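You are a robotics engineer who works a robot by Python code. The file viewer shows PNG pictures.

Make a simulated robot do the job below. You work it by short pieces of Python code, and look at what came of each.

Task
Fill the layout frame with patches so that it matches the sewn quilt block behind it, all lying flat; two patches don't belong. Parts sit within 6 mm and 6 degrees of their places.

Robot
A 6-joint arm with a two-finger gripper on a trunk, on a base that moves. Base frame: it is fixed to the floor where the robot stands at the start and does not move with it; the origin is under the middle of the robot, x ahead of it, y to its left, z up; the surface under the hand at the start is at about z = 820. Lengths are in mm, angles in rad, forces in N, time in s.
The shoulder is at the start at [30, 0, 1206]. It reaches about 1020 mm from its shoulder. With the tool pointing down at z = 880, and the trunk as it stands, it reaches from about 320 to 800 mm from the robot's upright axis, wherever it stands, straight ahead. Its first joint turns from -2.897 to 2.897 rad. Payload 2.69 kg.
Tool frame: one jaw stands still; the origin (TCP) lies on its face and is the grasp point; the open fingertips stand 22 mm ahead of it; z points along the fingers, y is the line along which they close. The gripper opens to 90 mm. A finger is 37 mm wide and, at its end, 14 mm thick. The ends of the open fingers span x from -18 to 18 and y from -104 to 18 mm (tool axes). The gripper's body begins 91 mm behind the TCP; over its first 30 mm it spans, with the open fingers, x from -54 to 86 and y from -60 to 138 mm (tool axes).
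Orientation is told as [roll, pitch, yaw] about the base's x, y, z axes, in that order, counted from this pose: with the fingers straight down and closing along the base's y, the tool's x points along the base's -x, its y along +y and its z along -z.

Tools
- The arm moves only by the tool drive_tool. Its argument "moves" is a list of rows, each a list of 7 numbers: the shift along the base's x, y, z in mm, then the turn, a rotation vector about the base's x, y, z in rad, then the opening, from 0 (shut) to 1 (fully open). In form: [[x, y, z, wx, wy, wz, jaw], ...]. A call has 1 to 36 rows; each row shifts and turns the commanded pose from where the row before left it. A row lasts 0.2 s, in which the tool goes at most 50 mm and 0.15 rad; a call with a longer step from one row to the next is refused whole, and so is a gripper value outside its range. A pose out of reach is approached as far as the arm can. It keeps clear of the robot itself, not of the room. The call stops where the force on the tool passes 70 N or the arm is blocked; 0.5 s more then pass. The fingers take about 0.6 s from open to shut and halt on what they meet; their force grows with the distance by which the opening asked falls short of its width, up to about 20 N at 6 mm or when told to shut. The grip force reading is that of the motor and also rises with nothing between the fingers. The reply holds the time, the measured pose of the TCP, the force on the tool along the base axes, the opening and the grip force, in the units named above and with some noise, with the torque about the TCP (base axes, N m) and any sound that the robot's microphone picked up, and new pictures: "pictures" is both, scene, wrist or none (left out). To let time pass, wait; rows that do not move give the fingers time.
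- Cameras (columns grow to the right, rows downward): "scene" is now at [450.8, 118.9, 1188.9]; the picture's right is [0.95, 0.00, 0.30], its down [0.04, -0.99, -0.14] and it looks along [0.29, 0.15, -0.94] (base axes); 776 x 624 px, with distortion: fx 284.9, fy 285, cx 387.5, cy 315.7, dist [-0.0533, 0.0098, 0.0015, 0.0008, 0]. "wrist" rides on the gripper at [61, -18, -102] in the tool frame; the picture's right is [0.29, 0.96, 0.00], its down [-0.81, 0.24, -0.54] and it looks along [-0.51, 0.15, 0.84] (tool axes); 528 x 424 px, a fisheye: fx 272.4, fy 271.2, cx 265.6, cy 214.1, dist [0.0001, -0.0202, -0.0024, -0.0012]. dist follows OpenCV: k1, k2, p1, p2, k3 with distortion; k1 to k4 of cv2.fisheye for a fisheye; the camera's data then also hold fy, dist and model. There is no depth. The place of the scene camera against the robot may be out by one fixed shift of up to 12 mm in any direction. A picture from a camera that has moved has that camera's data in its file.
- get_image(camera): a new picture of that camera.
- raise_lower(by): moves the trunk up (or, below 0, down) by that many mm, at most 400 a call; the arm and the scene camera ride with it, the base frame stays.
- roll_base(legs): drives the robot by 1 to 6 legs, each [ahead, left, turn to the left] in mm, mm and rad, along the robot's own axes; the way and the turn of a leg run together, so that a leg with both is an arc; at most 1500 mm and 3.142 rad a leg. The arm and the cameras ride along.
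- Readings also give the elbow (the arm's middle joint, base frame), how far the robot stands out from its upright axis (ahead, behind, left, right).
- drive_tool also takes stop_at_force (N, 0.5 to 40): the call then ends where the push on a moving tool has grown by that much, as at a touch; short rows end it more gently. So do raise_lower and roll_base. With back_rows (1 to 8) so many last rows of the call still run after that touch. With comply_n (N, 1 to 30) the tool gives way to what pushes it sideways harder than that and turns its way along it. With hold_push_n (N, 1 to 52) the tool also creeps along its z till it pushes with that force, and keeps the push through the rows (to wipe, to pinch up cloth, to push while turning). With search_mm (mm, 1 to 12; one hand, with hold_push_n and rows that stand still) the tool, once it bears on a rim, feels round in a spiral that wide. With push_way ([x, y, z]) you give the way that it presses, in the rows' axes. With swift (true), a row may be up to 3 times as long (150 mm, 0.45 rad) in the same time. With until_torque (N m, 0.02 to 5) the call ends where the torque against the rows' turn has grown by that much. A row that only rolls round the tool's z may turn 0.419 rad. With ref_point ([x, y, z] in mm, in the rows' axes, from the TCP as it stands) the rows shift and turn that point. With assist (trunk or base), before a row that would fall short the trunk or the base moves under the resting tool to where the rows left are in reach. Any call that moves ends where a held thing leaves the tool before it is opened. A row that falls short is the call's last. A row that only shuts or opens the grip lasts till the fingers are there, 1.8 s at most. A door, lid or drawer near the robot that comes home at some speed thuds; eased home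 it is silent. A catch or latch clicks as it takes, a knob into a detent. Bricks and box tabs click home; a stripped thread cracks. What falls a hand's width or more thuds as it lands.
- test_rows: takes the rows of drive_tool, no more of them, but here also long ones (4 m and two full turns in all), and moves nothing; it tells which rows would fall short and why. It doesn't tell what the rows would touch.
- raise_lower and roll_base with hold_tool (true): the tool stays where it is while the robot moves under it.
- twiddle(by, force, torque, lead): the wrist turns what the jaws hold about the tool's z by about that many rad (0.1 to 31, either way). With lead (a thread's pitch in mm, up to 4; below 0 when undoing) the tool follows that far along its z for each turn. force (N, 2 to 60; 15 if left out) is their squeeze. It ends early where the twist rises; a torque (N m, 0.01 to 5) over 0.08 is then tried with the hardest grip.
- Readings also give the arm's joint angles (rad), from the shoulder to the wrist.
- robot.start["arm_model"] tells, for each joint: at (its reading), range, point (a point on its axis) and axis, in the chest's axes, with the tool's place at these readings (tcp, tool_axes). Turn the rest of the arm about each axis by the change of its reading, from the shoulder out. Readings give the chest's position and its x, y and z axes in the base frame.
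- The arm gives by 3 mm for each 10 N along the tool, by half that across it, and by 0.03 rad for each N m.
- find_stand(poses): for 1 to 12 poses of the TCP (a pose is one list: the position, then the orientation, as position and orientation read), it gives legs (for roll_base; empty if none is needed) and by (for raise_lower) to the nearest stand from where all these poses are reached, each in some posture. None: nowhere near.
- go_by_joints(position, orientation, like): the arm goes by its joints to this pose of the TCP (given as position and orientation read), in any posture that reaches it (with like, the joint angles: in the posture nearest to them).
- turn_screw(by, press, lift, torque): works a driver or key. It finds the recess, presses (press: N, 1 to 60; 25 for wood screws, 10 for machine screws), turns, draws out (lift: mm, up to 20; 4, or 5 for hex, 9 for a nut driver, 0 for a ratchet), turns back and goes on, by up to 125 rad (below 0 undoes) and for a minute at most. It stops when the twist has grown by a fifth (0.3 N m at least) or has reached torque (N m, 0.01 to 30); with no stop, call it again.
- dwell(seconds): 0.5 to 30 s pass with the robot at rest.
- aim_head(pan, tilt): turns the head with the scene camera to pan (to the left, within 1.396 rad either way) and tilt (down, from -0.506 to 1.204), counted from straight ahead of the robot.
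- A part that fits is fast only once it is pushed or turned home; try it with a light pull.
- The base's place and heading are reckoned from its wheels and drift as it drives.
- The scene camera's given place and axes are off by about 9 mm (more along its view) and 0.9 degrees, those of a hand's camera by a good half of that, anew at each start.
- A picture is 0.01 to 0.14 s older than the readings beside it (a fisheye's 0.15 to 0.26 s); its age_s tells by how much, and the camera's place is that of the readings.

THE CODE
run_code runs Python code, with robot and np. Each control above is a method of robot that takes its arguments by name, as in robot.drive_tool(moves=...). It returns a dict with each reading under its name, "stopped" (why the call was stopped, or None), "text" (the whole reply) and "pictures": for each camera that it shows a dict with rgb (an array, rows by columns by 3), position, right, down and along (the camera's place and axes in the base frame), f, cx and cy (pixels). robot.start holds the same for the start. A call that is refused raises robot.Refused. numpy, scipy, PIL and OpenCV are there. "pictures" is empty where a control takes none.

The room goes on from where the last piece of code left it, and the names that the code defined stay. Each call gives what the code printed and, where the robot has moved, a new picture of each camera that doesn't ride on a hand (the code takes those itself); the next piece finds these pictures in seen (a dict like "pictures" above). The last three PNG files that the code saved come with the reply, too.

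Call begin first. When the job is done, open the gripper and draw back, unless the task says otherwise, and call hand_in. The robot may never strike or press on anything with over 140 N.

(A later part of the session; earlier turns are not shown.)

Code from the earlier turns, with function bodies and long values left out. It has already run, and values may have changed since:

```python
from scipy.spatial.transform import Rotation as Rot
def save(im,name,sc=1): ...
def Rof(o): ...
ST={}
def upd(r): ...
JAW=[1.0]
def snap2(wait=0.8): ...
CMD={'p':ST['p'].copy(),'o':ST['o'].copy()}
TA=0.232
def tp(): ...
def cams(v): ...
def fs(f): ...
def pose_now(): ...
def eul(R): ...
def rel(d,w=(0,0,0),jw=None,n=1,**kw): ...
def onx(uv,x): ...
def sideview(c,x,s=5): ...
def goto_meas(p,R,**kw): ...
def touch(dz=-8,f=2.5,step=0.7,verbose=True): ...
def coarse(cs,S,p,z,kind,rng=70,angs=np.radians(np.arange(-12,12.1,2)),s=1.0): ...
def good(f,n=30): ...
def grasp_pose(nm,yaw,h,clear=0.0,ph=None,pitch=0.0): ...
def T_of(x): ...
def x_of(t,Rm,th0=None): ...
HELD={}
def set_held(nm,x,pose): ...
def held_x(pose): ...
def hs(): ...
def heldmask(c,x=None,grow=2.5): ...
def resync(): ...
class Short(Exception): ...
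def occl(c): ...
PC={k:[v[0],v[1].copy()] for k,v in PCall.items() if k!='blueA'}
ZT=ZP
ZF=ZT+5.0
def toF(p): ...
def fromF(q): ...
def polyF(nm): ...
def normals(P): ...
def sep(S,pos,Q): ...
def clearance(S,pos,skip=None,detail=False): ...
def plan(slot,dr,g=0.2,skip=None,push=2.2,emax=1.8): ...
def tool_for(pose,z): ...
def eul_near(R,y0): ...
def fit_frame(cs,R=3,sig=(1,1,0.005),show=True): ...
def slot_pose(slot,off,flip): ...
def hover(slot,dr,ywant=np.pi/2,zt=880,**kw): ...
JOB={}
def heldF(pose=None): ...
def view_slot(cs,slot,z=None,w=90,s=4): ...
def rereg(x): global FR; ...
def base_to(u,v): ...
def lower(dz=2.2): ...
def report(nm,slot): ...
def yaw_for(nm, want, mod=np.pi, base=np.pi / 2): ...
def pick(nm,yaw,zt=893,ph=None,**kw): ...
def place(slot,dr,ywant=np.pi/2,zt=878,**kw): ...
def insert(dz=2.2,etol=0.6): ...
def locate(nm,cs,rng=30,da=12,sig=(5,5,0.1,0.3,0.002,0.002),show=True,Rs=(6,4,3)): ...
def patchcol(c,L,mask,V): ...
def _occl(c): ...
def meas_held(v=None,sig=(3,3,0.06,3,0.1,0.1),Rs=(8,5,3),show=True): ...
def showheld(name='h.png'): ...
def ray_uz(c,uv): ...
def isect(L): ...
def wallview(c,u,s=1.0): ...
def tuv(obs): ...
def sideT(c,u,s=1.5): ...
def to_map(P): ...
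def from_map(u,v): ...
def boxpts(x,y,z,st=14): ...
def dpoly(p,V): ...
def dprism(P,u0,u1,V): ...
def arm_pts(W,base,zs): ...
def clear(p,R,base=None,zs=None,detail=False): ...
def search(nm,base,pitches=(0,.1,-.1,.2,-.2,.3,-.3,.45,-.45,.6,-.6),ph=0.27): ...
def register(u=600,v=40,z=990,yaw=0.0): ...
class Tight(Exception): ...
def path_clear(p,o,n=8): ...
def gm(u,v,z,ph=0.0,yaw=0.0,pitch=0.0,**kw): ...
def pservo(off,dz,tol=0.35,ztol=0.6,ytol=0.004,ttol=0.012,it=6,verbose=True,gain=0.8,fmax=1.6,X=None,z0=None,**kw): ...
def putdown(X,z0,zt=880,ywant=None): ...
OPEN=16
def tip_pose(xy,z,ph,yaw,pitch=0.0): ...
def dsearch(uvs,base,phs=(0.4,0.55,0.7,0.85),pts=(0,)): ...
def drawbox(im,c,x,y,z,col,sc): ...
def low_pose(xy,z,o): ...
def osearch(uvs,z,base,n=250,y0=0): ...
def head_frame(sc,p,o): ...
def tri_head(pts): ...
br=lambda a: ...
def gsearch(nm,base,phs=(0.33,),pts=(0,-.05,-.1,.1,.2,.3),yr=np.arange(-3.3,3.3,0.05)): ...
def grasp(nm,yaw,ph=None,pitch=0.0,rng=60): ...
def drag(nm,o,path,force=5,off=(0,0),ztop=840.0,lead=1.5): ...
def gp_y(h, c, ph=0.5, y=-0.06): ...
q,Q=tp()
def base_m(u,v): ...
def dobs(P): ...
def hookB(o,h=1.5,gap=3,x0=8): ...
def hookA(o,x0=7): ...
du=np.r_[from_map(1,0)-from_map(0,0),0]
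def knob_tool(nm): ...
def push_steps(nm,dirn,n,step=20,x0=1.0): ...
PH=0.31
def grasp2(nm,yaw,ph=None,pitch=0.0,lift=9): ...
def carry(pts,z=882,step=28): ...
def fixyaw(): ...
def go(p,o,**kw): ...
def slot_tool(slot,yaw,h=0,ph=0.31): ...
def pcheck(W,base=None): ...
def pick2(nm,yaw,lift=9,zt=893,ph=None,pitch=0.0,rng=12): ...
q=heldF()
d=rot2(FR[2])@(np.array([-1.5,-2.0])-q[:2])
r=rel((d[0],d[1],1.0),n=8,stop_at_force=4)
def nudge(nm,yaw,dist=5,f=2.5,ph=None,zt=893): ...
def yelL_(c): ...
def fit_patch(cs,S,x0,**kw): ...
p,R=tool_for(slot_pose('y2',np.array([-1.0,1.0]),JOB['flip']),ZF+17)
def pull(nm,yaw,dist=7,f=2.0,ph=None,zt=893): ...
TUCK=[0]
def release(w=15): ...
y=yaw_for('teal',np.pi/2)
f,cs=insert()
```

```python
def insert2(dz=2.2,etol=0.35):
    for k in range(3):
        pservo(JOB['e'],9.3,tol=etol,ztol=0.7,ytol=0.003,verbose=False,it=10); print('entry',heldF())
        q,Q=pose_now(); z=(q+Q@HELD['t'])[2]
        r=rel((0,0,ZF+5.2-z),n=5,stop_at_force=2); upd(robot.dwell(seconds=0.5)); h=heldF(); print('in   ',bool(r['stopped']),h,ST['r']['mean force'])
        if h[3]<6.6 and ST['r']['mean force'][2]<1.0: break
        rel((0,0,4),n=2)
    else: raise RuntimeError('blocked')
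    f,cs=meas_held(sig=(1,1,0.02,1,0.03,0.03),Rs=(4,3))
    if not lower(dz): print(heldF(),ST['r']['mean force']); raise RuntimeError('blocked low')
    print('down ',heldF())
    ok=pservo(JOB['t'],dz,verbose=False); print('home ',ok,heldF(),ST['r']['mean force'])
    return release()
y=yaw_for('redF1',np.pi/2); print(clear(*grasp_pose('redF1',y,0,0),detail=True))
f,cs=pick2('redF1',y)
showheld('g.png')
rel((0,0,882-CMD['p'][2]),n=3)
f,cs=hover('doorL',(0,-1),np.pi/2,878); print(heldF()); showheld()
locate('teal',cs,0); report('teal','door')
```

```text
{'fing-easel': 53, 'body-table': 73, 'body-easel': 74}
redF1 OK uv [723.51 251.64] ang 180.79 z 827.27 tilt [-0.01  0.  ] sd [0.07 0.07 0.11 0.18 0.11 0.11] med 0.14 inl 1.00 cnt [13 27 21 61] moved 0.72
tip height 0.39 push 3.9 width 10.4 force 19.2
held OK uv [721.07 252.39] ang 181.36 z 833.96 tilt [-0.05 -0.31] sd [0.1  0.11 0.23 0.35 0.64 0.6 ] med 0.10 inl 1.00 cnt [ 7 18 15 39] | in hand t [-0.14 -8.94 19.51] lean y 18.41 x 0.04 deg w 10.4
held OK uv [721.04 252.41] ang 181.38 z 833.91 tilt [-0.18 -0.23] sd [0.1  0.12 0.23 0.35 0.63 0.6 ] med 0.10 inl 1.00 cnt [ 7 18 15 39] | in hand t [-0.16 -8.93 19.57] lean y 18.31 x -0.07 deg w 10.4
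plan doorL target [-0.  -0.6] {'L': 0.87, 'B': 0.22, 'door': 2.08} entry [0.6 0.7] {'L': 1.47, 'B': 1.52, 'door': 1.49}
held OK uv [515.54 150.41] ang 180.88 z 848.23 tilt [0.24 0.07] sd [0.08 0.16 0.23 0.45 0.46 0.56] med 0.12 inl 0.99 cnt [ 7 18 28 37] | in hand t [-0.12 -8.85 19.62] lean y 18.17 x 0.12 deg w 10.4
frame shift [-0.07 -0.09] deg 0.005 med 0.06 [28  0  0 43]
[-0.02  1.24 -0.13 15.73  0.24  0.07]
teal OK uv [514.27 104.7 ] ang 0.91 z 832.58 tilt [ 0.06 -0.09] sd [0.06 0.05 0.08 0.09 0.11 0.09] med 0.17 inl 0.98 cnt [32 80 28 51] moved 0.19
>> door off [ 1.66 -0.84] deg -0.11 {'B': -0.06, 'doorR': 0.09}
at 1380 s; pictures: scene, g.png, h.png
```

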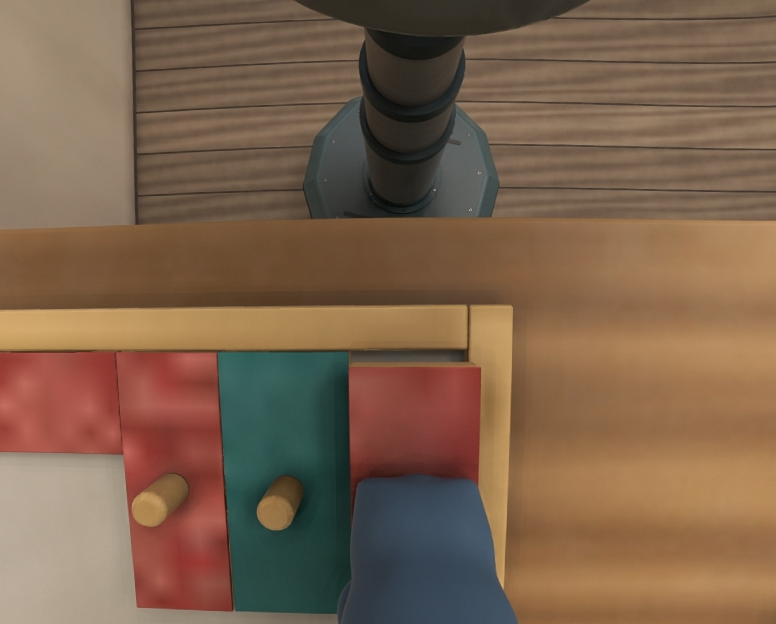

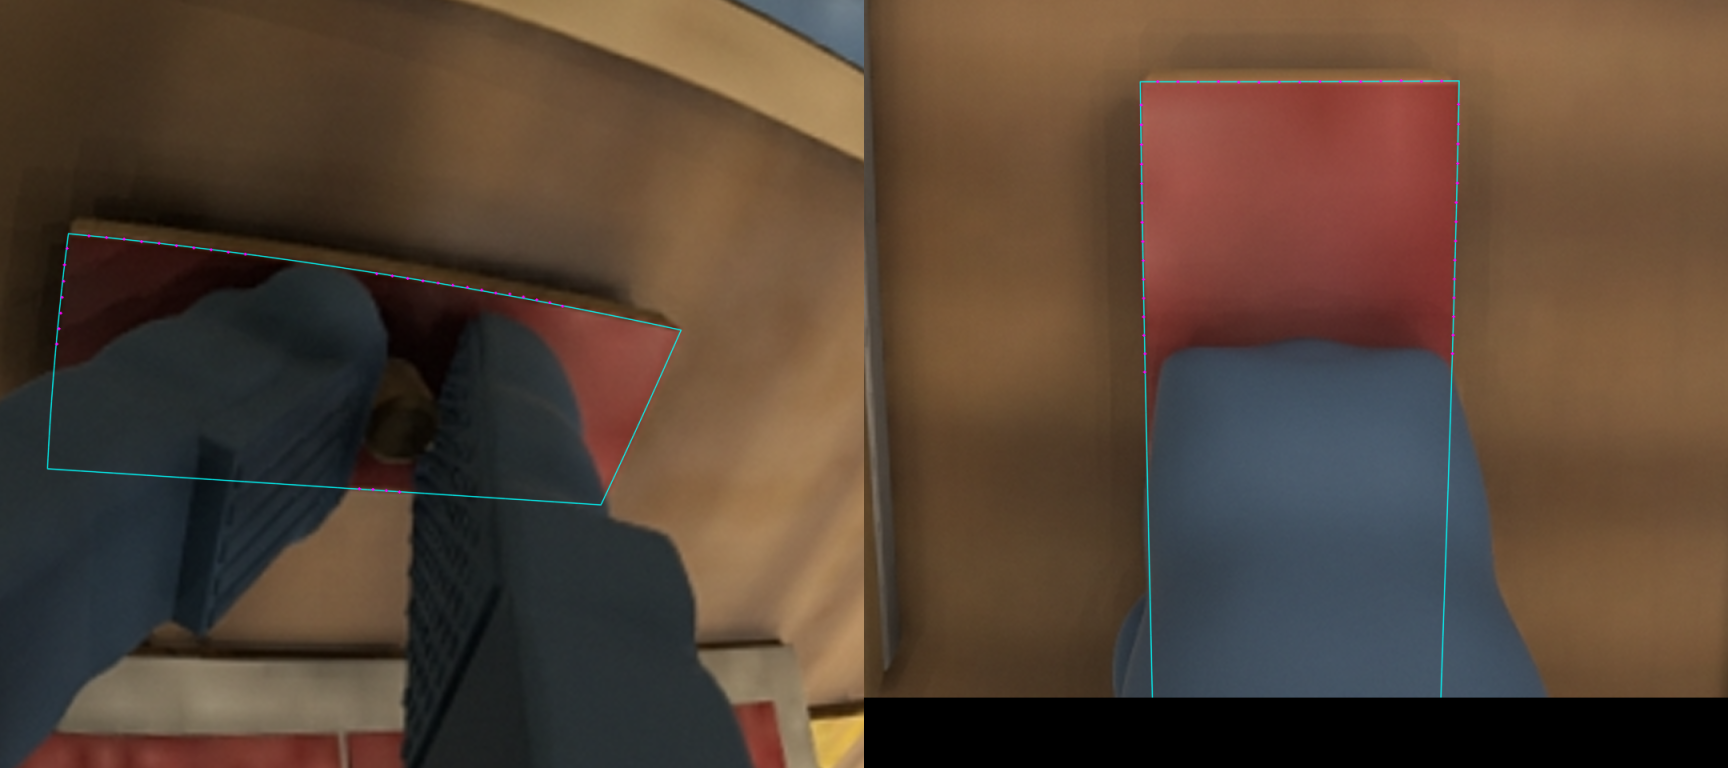

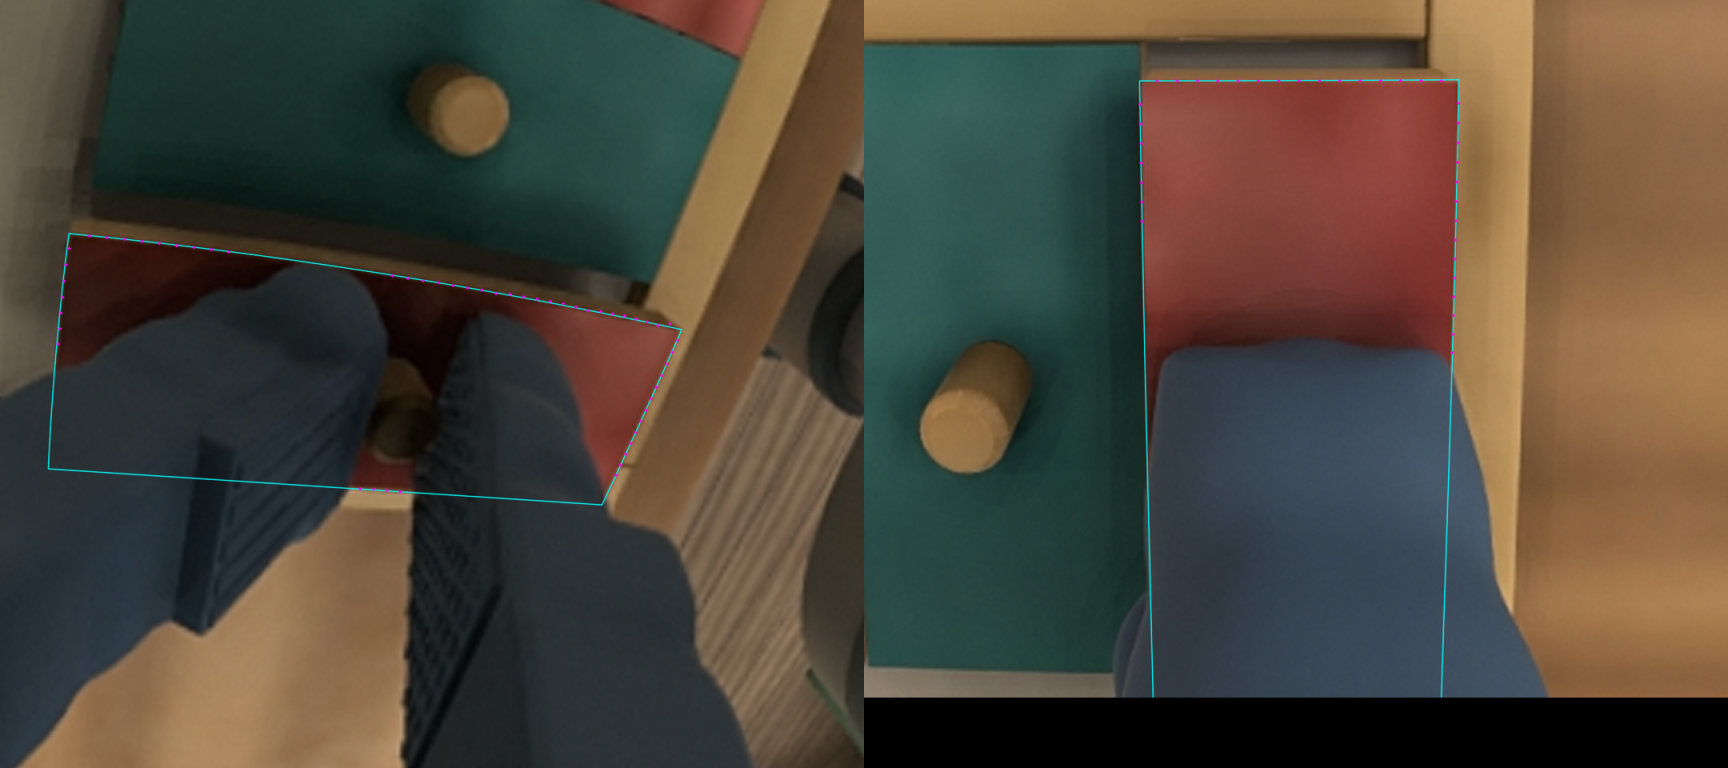

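```python
JOB['e']=np.array([0.75,1.8]); JOB['t']=np.array([-0.1,-0.5])
f,cs=insert2()
save(view_slot(cs,'doorL'),'a.png')
```

```text
entry [ 0.89  2.78 -0.13  9.77  0.11  0.32]
in    False [ 0.03  2.71  0.37  4.18  0.2  -0.09] [0.12, -0.06, -0.37]
held OK uv [516.97 150.46] ang 181.39 z 836.39 tilt [0.13 0.22] sd [0.07 0.12 0.19 0.35 0.45 0.46] med 0.11 inl 1.00 cnt [ 7 18 28 44] | in hand t [-0.21 -8.91 19.9 ] lean y 17.86 x 0.14 deg w 10.4
down  [-0.26  2.59  0.37  2.57  0.13  0.24]
home  True [-0.04 -0.68 -0.04  2.12  0.12  0.19] [1.01, -0.18, -0.44]
open 15.9 [-0.14, -0.01, -0.13] [-0.3  -0.71 -0.05  2.05  0.08  0.25]
STOPPED stopped in row 9: the force on the tool changed by as much as was asked; the commanded pose now lies on the row's line, as far along as the tool got
tuck True [1.45, -0.15, -0.39] [-3.86 -0.81  0.13]
redF1 OK uv [513.71 150.53] ang 181.17 z 831.67 tilt [-0.    1.43] sd [0.08 0.09 0.18 0.38 0.78 0.53] med 0.18 inl 0.89 cnt [13 22 22 51] moved 0.16
frame shift [-0.09 -0.  ] deg 0.007 med 0.07 [35  0  0 43]
>> doorL off [-0.17 -0.59] deg 0.15 {'L': 0.56, 'B': 0.18, 'door': 2.24}
at 1405 s; pictures: scene, a.png
```

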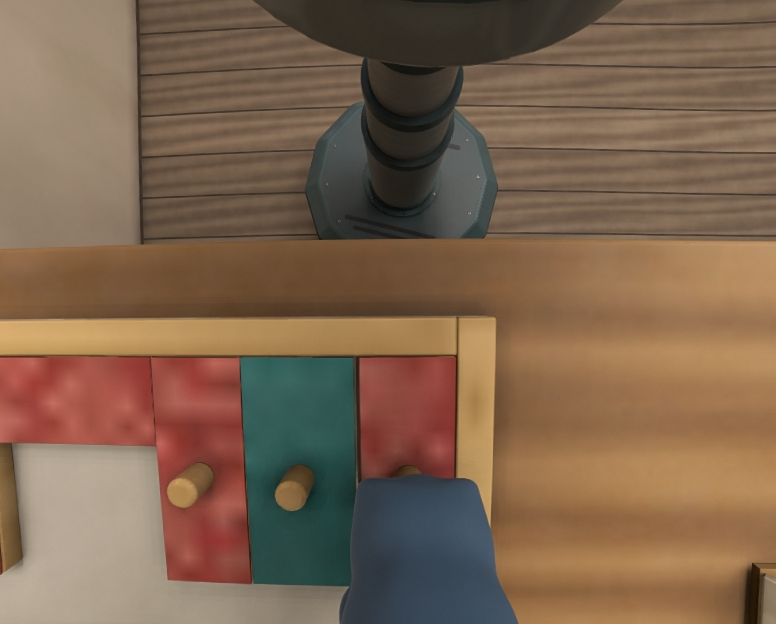

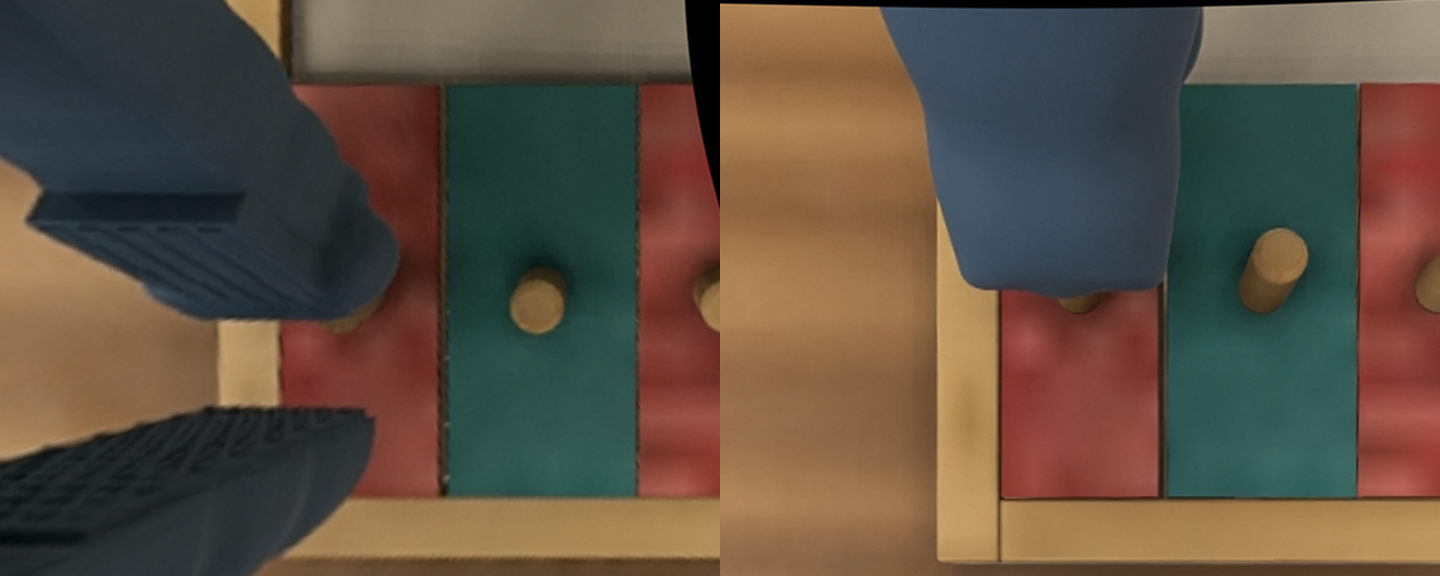

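```python
TUCK[0]=0
rel((0,0,893-CMD['p'][2]))
gm(500,150,893,0.31,0.5); gm(470,260,893,0.31,0.0,-0.1); gm(470,385,885,0.31,0.0,-0.14)
cs=cams(snap2()); locate('yelL',cs,12)
for h in (0,15,32,45): print(h,clear(*grasp_pose('yelL',TA,h,2,None,-0.14),detail=True))
save(cs[0]['rgb'],'w.png',2)
```

```text
yelL OK uv [517.51 381.62] ang -0.70 z 827.62 tilt [-0.03 -0.07] sd [0.13 0.08 0.22 0.14 0.11 0.11] med 0.18 inl 0.99 cnt [13 11 22 47] moved 0.37
0 {'head-easel': 20, 'body-easel': 22, 'fing-easel': 25}
15 {'head-easel': 19, 'body-easel': 23, 'fing-easel': 24}
32 {'head-easel': 18, 'body-easel': 24, 'fing-easel': 24}
45 {'head-easel': 18, 'fing-easel': 25, 'body-easel': 27}
at 1411 s; pictures: scene, w.png
```

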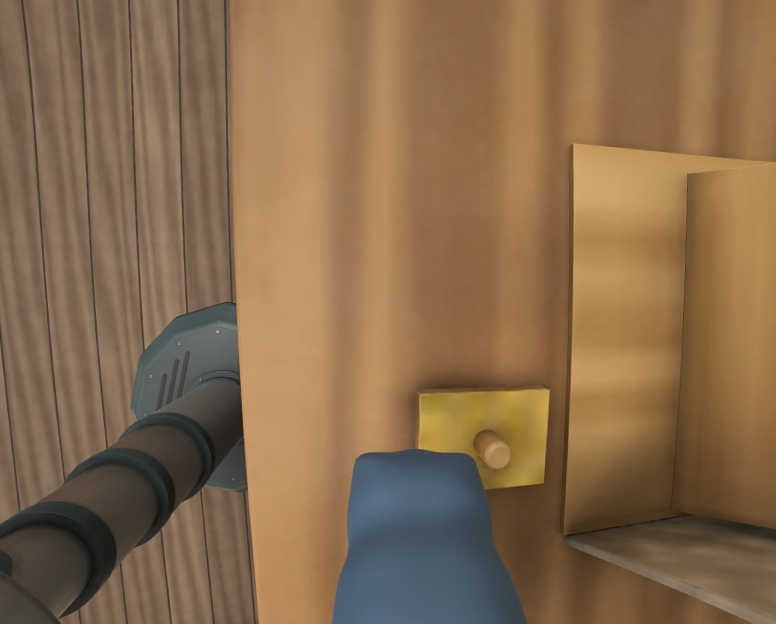

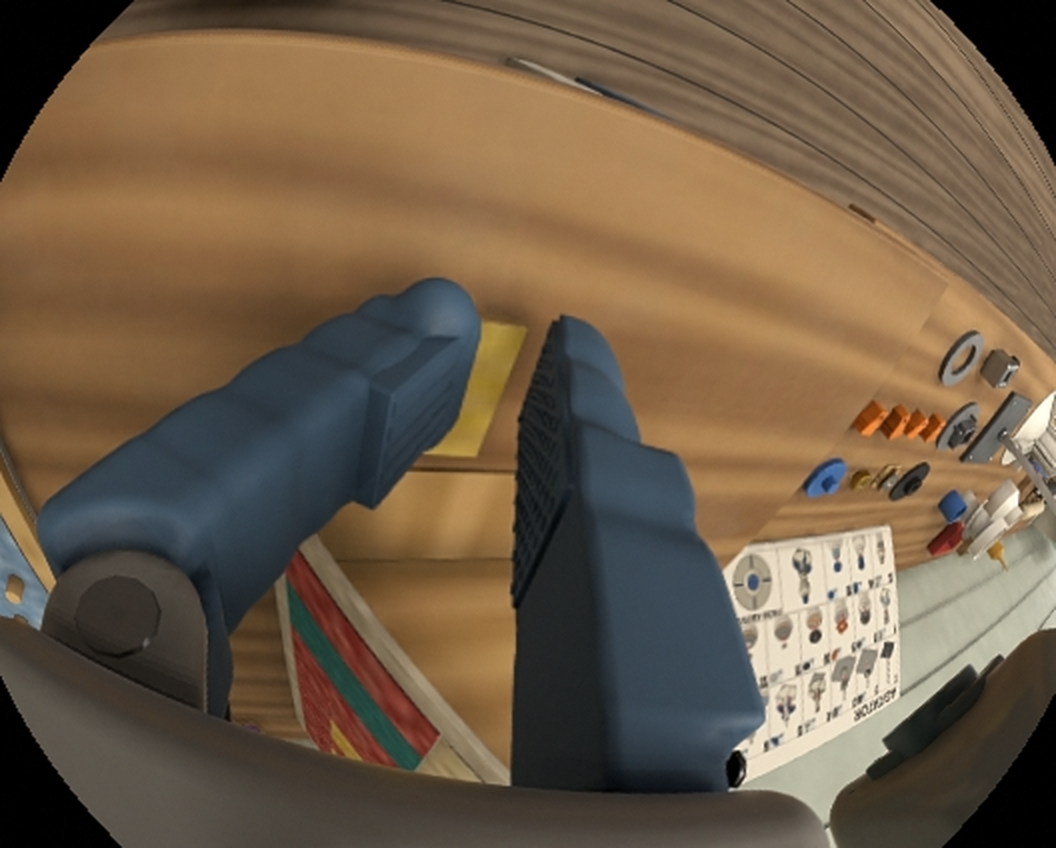

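```python
f,cs=pick2('yelL',TA,lift=2.5,zt=882,pitch=-0.14)
showheld()
```

```text
yelL OK uv [517.48 381.7 ] ang -0.48 z 827.35 tilt [ 0.01 -0.04] sd [0.07 0.07 0.18 0.13 0.11 0.11] med 0.22 inl 1.00 cnt [36 15 12 48] moved 0.08
tip height 2.07 push 6.3 width 3.0 force 8.6
STOPPED stopped in row 1: the held thing left the tool; the commanded pose is now the measured one
Traceback (most recent call last):
  File "code127", line 1, in <module>
    f,cs=pick2('yelL',TA,lift=2.5,zt=882,pitch=-0.14)
         ~~~~~^^^^^^^^^^^^^^^^^^^^^^^^^^^^^^^^^^^^^^^
  File "code107", line 8, in pick2
    return grasp2(nm,yaw,ph,pitch,lift)
  File "code85", line 17, in grasp2
    rel((0,0,18)); jaw(OPEN,1); raise RuntimeError('no grip')
                                ^^^^^^^^^^^^^^^^^^^^^^^^^^^^^
RuntimeError: no grip
at 1425 s; pictures: scene
```

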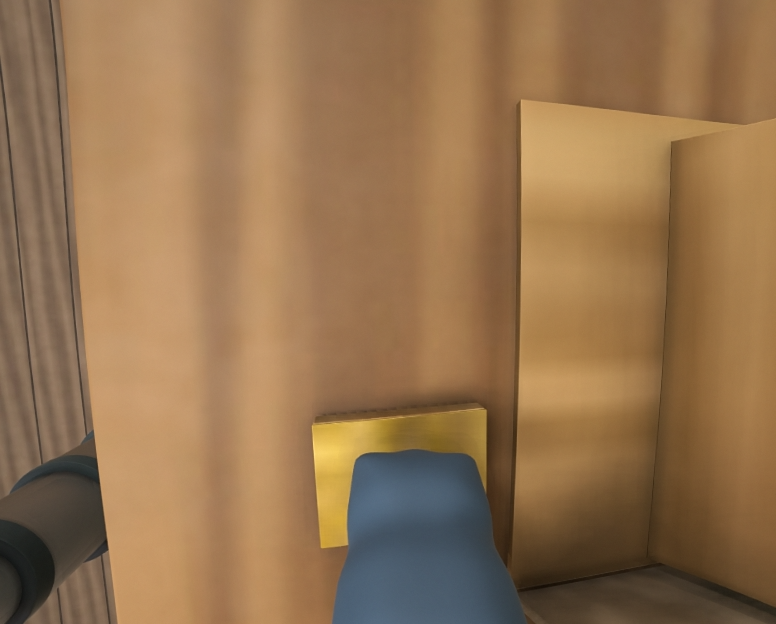

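```python
print(ST['r']['grip_width'],CMD['p'],CMD['o'])
rel((0,0,max(0,872-CMD['p'][2])),jw=OPEN,n=2)
cs=cams(snap2()); locate('yelL',cs,12)
for yw,pt in [(-0.3,-0.2),(-0.3,-0.25),(-0.45,-0.25),(-0.2,-0.18)]:
    print(yw,pt,[clear(*grasp_pose('yelL',TA+yw,h,2,None,pt),detail=True) for h in (3,30)])
save(cs[0]['rgb'],'w.png',2)
```

```text
16.2 [413. 494. 863.] [ 0.304 -0.137  0.23 ]
yelL OK uv [518.4  382.83] ang 2.38 z 827.34 tilt [ 0.02 -0.07] sd [0.07 0.08 0.19 0.14 0.11 0.11] med 0.25 inl 0.97 cnt [36 10 15 33] moved 1.46
-0.3 -0.2 [{'head-easel': 17, 'body-easel': 23, 'fing-easel': 31}, {'head-easel': 12, 'body-easel': 26, 'fing-easel': 27}]
-0.3 -0.25 [{'head-easel': 22, 'body-easel': 29, 'fing-easel': 34}, {'head-easel': 18, 'fing-easel': 30, 'body-easel': 31}]
-0.45 -0.25 [{'head-easel': 17, 'body-easel': 27, 'fing-easel': 33}, {'head-easel': 10, 'fing-easel': 27, 'body-easel': 29}]
-0.2 -0.18 [{'head-easel': 18, 'body-easel': 23, 'fing-easel': 30}, {'head-easel': 15, 'body-easel': 25, 'fing-easel': 27}]
at 1427 s; pictures: scene, w.png
```

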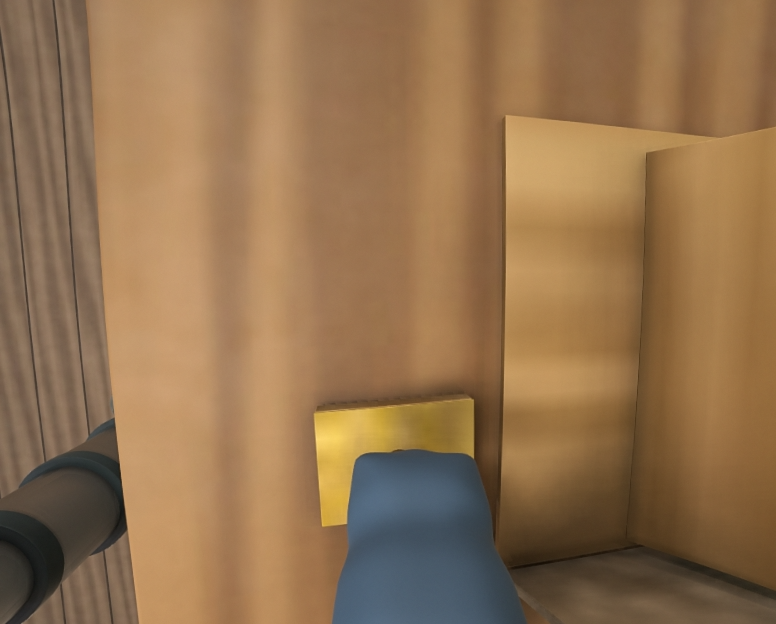

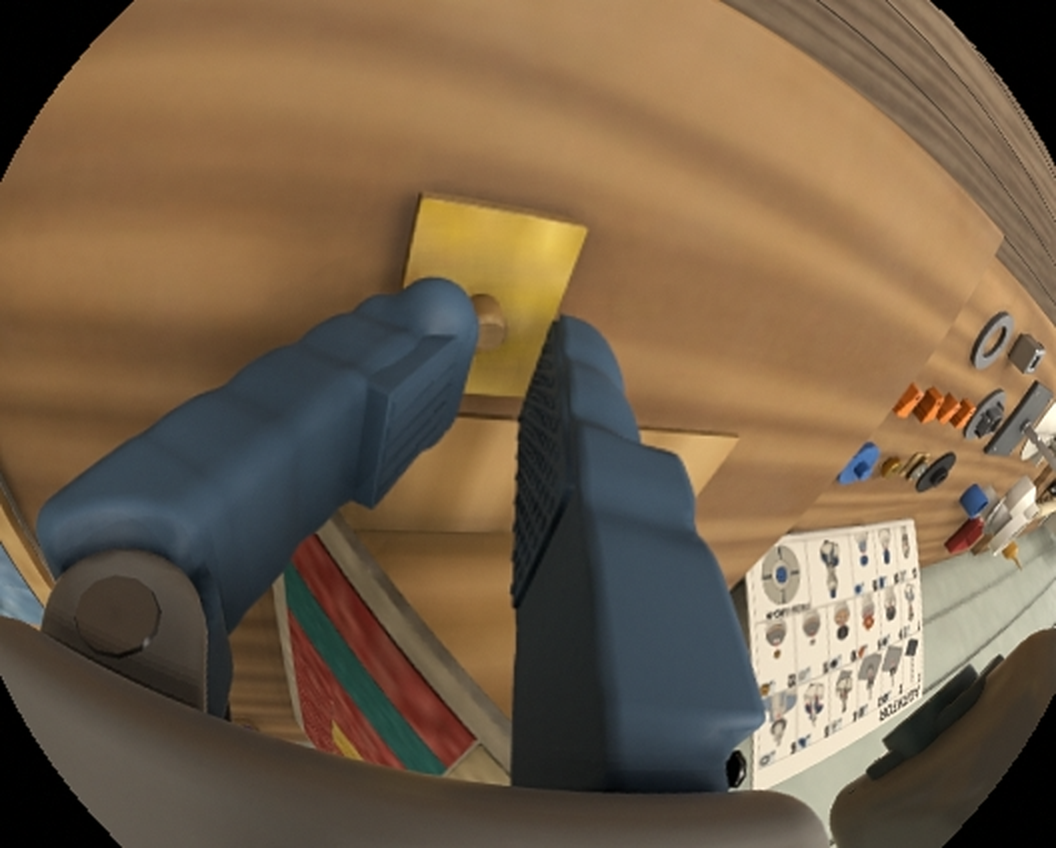

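```python
yw,pt=TA-0.25,-0.22
p,R=grasp_pose('yelL',yw,20,2,None,pt); go(p,(PH,pt,yw)); goto_meas(p,R)
p,R=grasp_pose('yelL',yw,5.5,2,None,pt); r=goto_meas(p,R,n=4,stop_at_force=3); assert not r['stopped']
d=-np.array([-np.sin(yw),np.cos(yw),0])
r=rel(d*32,n=8,stop_at_force=5); print(r['stopped'])
PC['yelL'][1][:2]+=d[:2]*29
cs=cams(snap2()); f=locate('yelL',cs,12); assert f and not r['stopped']
q,Q=tp(); print('knob in tool',Q.T@(np.r_[PC['yelL'][1][:2],ZT+12]-q))
r=rel(d*80,n=16,stop_at_force=5); print(r['stopped']); PC['yelL'][1][:2]+=d[:2]*80
rel(-d*2); rel((0,0,28),n=3)
cs=cams(snap2()); f=locate('yelL',cs,20)
```

```text
time: 1427.9
position: [414.1, 495.4, 871.3]
orientation: [0.314, -0.199, 0.019]
ft_force: [0.1, 0.1, -0.3]
ft_torque: [0.02, -0.02, 0.06]
grip_width: 16.2
grasp_force: 0.1
joint angles: [-0.735, 0.77, 0.0, 2.398, 2.85, 0.398, -2.171]
elbow: [346.1, 401.3, 1470.7]
joints allow a turn about the tool's z of: [5.061, -0.698]
trunk travel left (down, up): [-275.0, 265.0]
robot x, y, heading: [85.4, 193.4, -0.004]
stands out: [361.0, 270.0, 383.0, 270.0]
chest position: [87.4, 195.4, 1205.9]
chest axes: [[1.0, -0.0012, -0.0023], [0.0012, 1.0, -0.0016], [0.0023, 0.0016, 1.0]]
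head pan, tilt: [0.002, 0.361]
Traceback (most recent call last):
  File "code129", line 2, in <module>
    p,R=grasp_pose('yelL',yw,20,2,None,pt); go(p,(PH,pt,yw)); goto_meas(p,R)
                                            ~~^^^^^^^^^^^^^^
  File "code87", line 7, in go
    fixyaw(); return _go2(p,o,**kw)
                     ~~~~^^^^^^^^^^
  File "code54", line 11, in go
    return _go(p,o,**kw)
  File "code38", line 18, in go
    print(r['text']); resync(); raise Short('fell short')
                                ^^^^^^^^^^^^^^^^^^^^^^^^^
Short: fell short
at 1428 s; pictures: scene
```

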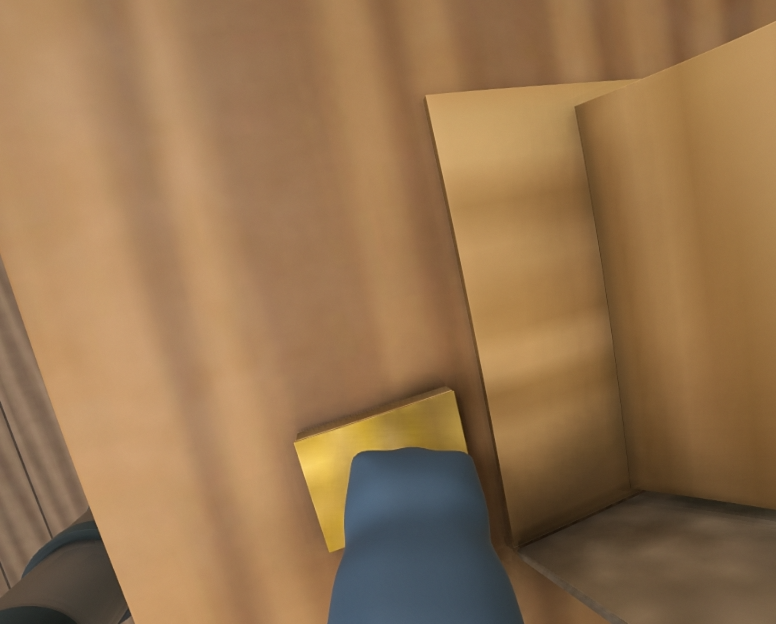

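```python
p=CMD['p'].copy()
r=go(p+np.r_[du[:2]*0,0],(0.31,-0.14,TA)); print(ST['r']['joint angles'])
gm(480,385,885,0.31,0.0,-0.05); print(ST['r']['joint angles'])
gm(480,250,900,0.31,0.0,0.0); print(ST['r']['joint angles'])
gm(600,120,960,0,0.0,0.0); print(ST['r']['joint angles'])
base_m(5,150)
cs=register(580,70,990,0); print(ST['r']['joint angles'])
```

```text
[-0.677, 0.768, 0.0, 2.346, 2.379, 0.316, -1.955]
[-0.693, 0.712, 0.0, 2.4, 2.133, 0.3, -1.679]
[-0.291, 0.663, 0.0, 2.475, 1.642, 0.311, -1.588]
[-0.147, 0.574, 0.0, 2.145, 0.003, 0.419, -0.091]
stopped None; time 1434.8; position [444.6, 213.6, 960.6]; orientation [0.001, -0.001, 0.241]; ft_force [-1.0, -0.5, -1.1]; grip_width 16.2; grasp_force 0.0; 
base [  6.7 147.8] 0.004
frame shift [-0.64 -1.13] deg 0.074 med 0.09 [111   0  87 134]
[-0.098, 0.672, 0.0, 1.808, 0.003, 0.658, -0.133]
at 1437 s; pictures: scene
```

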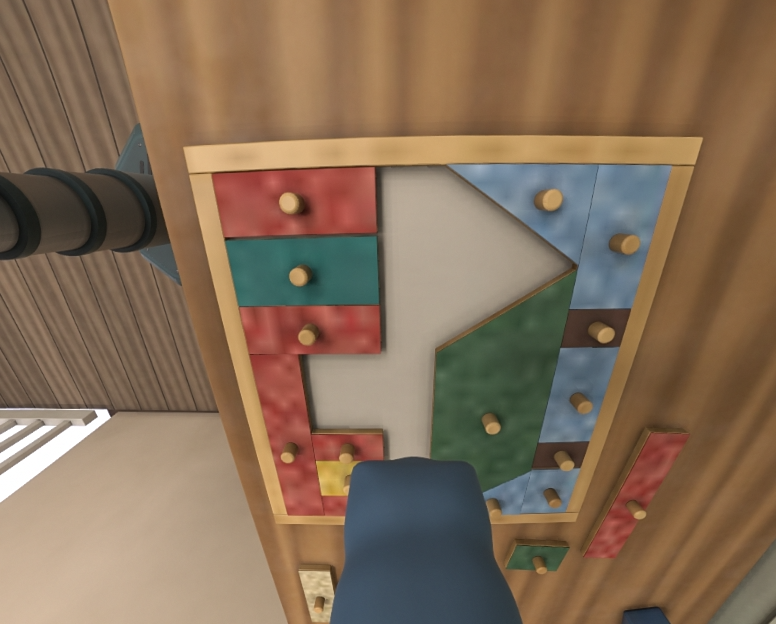

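```python
gm(490,200,893,0.31,0.0); gm(470,300,893,0.31,-0.1,-0.1); gm(470,385,882,0.31,-0.25,-0.22); print(ST['r']['joint angles'])
cs=cams(snap2()); f=locate('yelL',cs,12); assert f
yw,pt=TA-0.25,-0.22
p,R=grasp_pose('yelL',yw,20,2,None,pt); print(clear(p,R,detail=True)); go(p,(PH,pt,yw)); goto_meas(p,R); print(ST['r']['joint angles'])
cs=cams(snap2()); f=locate('yelL',cs,0); save(cs[0]['rgb'],'w.png',2)
```

```text
[-0.698, 0.773, 0.0, 2.217, 2.735, 0.234, -2.046]
yelL OK uv [516.61 383.43] ang 2.21 z 827.79 tilt [-0.05 -0.06] sd [0.14 0.1  0.24 0.18 0.11 0.11] med 0.14 inl 0.95 cnt [13 13 28 24] moved 0.2
{'head-easel': 18, 'body-easel': 27, 'fing-easel': 30}
[-0.661, 0.84, 0.0, 2.075, 2.482, 0.175, -1.822]
yelL OK uv [516.76 383.41] ang 2.49 z 827.24 tilt [ 0.   -0.08] sd [0.07 0.08 0.19 0.13 0.11 0.11] med 0.21 inl 0.91 cnt [32  5 14 36] moved 0.15
at 1444 s; pictures: scene, w.png
```

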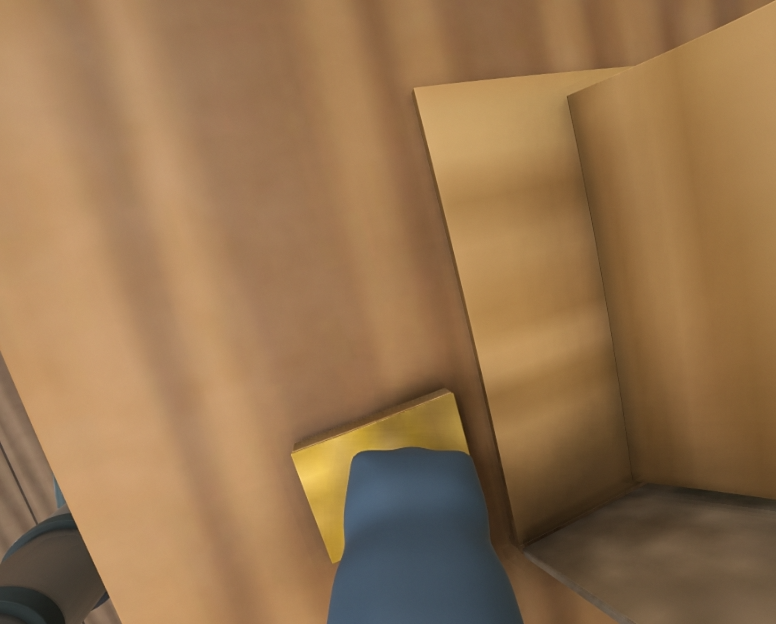

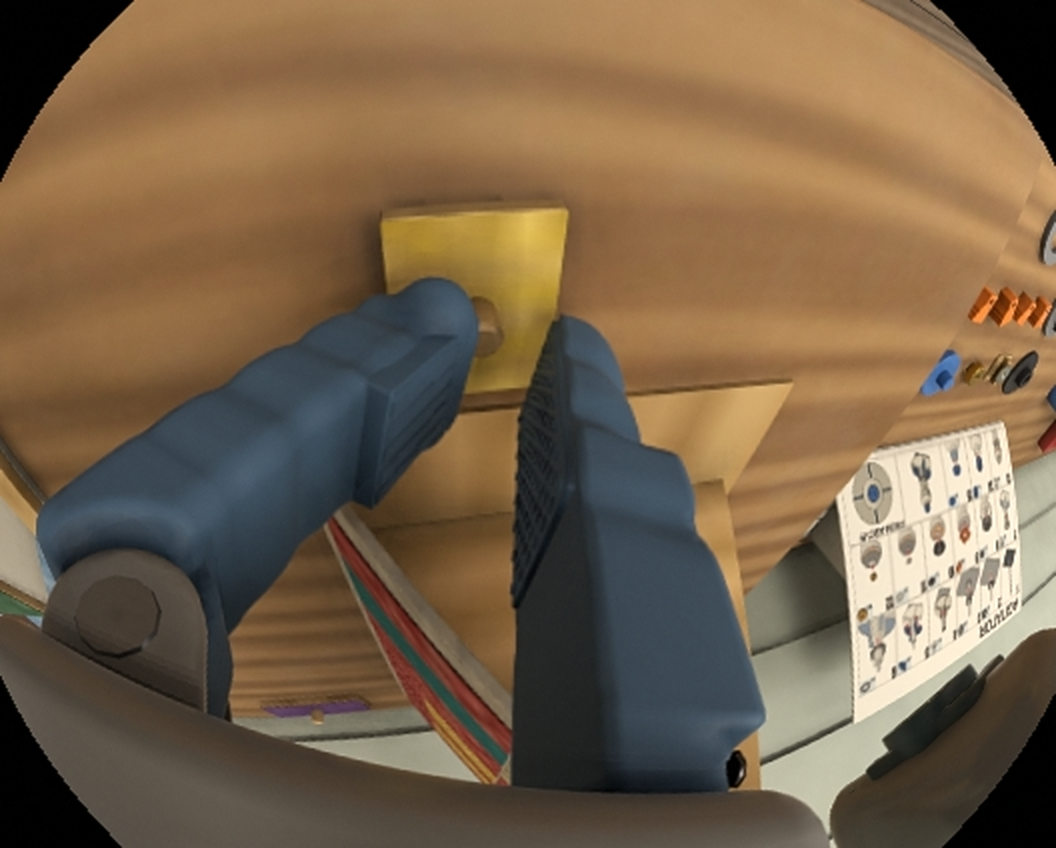

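```python
p,R=grasp_pose('yelL',yw,5.5,2,None,pt); r=goto_meas(p,R,n=4,stop_at_force=3); assert not r['stopped']
d=-np.array([-np.sin(yw),np.cos(yw),0])
r=rel(d*32,n=8,stop_at_force=5); print(r['stopped'],ST['r']['joint angles'])
PC['yelL'][1][:2]+=d[:2]*29
cs=cams(snap2()); f=locate('yelL',cs,12); assert f and not r['stopped']
q,Q=tp(); print('knob in tool',Q.T@(np.r_[PC['yelL'][1][:2],ZT+12]-q))
PC['yelL'][1][:2]+=d[:2]*75
p,R=grasp_pose('yelL',yw,4.5,0,None,-0.08); print(path_clear(p,(PH,-0.08,yw)))
r=go(p,(PH,-0.08,yw),step=5,stop_at_force=5); print(r['stopped'],ST['r']['joint angles'])
rel(-d*2); rel((0,0,28),n=3)
cs=cams(snap2()); f=locate('yelL',cs,20)
```

```text
None [-0.613, 0.86, 0.0, 2.124, 2.63, 0.239, -2.016]
yelL OK uv [511.67 357.97] ang 1.17 z 827.36 tilt [-0.01 -0.1 ] sd [0.06 0.07 0.16 0.11 0.11 0.1 ] med 0.16 inl 0.84 cnt [23  1 24 31] moved 3.38
knob in tool [-2.68369335 -5.32289218 14.70456516]
(np.float64(9.180668706043207), {'head-easel': 9, 'fing-easel': 47, 'body-table': 73})
Traceback (most recent call last):
  File "code132", line 9, in <module>
    r=go(p,(PH,-0.08,yw),step=5,stop_at_force=5); print(r['stopped'],ST['r']['joint angles'])
  File "code87", line 7, in go
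    fixyaw(); return _go2(p,o,**kw)
                     ~~~~^^^^^^^^^^
  File "code54", line 10, in go
    if m<margin: raise Tight(str(d))
                 ^^^^^^^^^^^^^^^^^^^
Tight: {'head-easel': 9, 'fing-easel': 47, 'body-table': 73}
at 1449 s; pictures: scene
```

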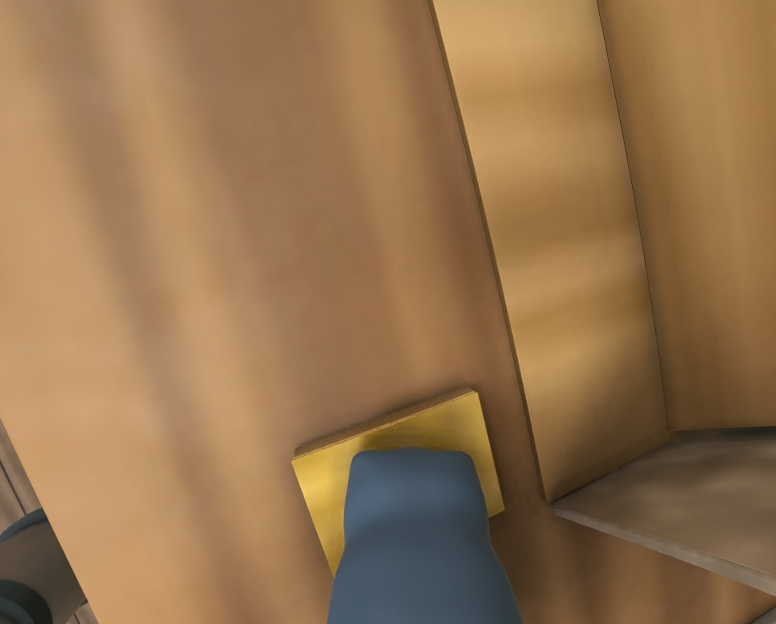

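```python
for y2,p2 in [(-0.25,-0.2),(-0.15,-0.17),(-0.1,-0.14),(-0.05,-0.1),(0,-0.08)]:
    p,R=grasp_pose('yelL',TA+y2,5,0,None,p2); dd=p-CMD['p']; w=Rot.from_matrix(R@Rof(CMD['o']).T).as_rotvec()
    t=robot.test_rows(moves=[list(map(float,list(dd/10)+list(w/10)+[JAW[0]]))]*10)
    print(y2,p2,path_clear(p,(PH,p2,TA+y2)),t['text'][:200])
```

```text
-0.25 -0.2 (np.float64(19.203195120297583), {'head-easel': 19, 'fing-easel': 40, 'body-easel': 67}) every row is in reach
-0.15 -0.17 (np.float64(20.0567244366202), {'head-easel': 20, 'fing-easel': 32, 'body-easel': 46}) every row is in reach
-0.1 -0.14 (np.float64(20.017257194526646), {'head-easel': 20, 'fing-easel': 32, 'body-easel': 46}) every row is in reach
-0.05 -0.1 (np.float64(19.822819560766213), {'head-easel': 20, 'fing-easel': 32, 'body-easel': 45}) every row is in reach
0 -0.08 (np.float64(19.939260687134226), {'head-easel': 20, 'fing-easel': 32, 'body-easel': 45}) every row is in reach
at 1449 s; pictures: scene
```

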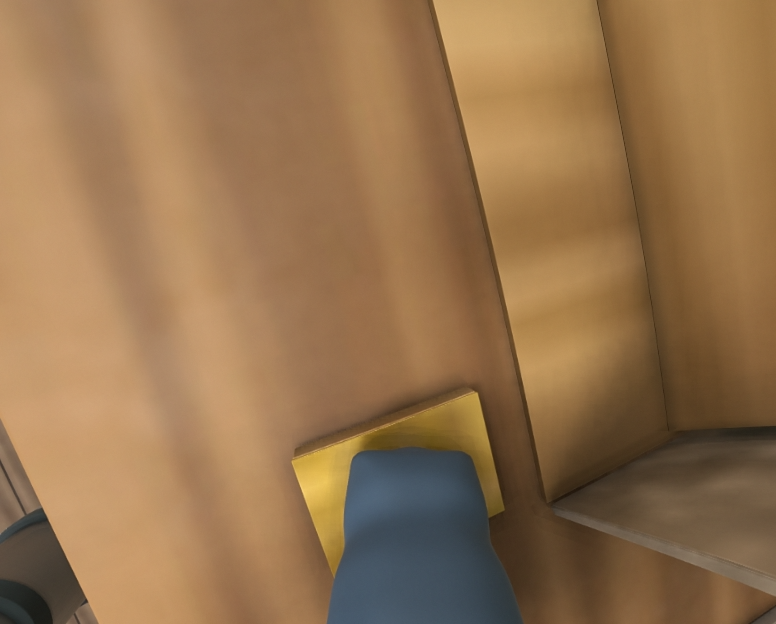

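```python
y2,p2=TA-0.15,-0.17
p,R=grasp_pose('yelL',y2,5,0,None,p2)
r=go(p,(PH,p2,y2),step=5,stop_at_force=5); print(r['stopped'],ST['r']['joint angles'])
rel(-d*2); rel((0,0,28),n=3)
cs=cams(snap2()); f=locate('yelL',cs,20)
y=yaw_for('yelL',np.pi/2); print([clear(*grasp_pose('yelL',y,h,0),detail=True) for h in (0,45)])
```

```text
None [-0.426, 0.843, 0.0, 2.189, 2.152, 0.281, -1.813]
yelL OK uv [499.65 285.25] ang 5.05 z 827.33 tilt [ 0.02 -0.09] sd [0.07 0.07 0.19 0.14 0.11 0.11] med 0.25 inl 0.99 cnt [32  7 23 40] moved 6.53
[{'fing-easel': 25, 'body-easel': 40, 'body-table': 73}, {'fing-easel': 47, 'body-easel': 62, 'arm-easel': 117}]
at 1455 s; pictures: scene
```

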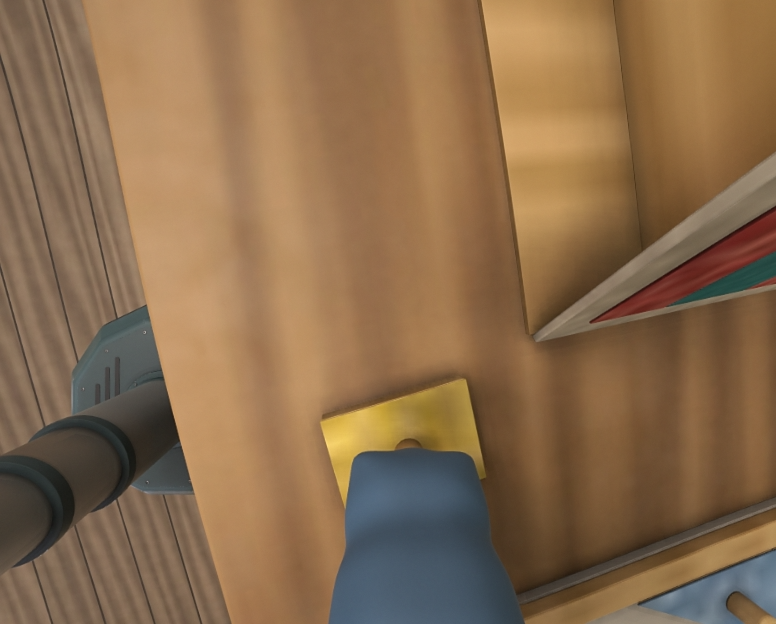

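```python
gm(485,260,893,0.31,0.2,0.0); gm(490,265,893,0.31,1.6)
f,cs=pick2('yelL',yaw_for('yelL',np.pi/2))
showheld('g.png')
assert abs(HELD['R'][0,2])<0.05
rel((0,0,882-CMD['p'][2]),n=3)
carry([(510,200,0.31,1.6)])
f,cs=hover('y1',(1,-1),np.pi/2,878); print(heldF()); showheld()
locate('red3',cs,0); report('red3','w2')
```

```text
yelL OK uv [499.41 285.07] ang 4.94 z 827.26 tilt [0.03 0.  ] sd [0.09 0.08 0.2  0.17 0.11 0.11] med 0.18 inl 0.92 cnt [24 38  2 17] moved 0.3
tip height 0.22 push 3.5 width 10.4 force 19.6
held OK uv [496.74 285.79] ang 5.33 z 834.92 tilt [ 0.81 -0.07] sd [0.11 0.07 0.2  0.2  0.42 0.53] med 0.17 inl 0.98 cnt [21 39  3 16] | in hand t [-1.   -8.35 19.66] lean y 18.13 x 0.87 deg w 10.4
held OK uv [496.74 285.8 ] ang 5.33 z 834.97 tilt [ 0.81 -0.25] sd [0.11 0.07 0.2  0.2  0.42 0.52] med 0.17 inl 0.95 cnt [22 39  0 16] | in hand t [-1.01 -8.33 19.62] lean y 18.30 x 0.82 deg w 10.4
plan y1 target [ 1.8 -1.2] {'sill': 0.21, 'w2': 0.22} entry [0.2 0.4] {'sill': 1.81, 'w2': 1.82}
held OK uv [535.92 -12.74] ang 1.45 z 847.25 tilt [-0.3   0.51] sd [0.1  0.06 0.19 0.19 0.41 0.48] med 0.13 inl 0.96 cnt [22 41  3 15] | in hand t [-0.94 -8.42 19.78] lean y 18.07 x 0.62 deg w 10.4
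frame shift [-0.13  0.07] deg -0.010 med 0.10 [114  36   0   0]
[ 0.   -0.17  0.36 14.76 -0.3   0.51]
red3 OK uv [535.39 -54.1 ] ang 181.13 z 832.72 tilt [ 0.04 -0.03] sd [0.08 0.05 0.16 0.11 0.11 0.1 ] med 0.19 inl 0.80 cnt [22 24 15 48] moved 0.59
>> w2 off [ 1.35 -1.48] deg 0.04 {'sill': -0.08, 'y2': -0.18}
at 1485 s; pictures: scene, g.png, h.png
```

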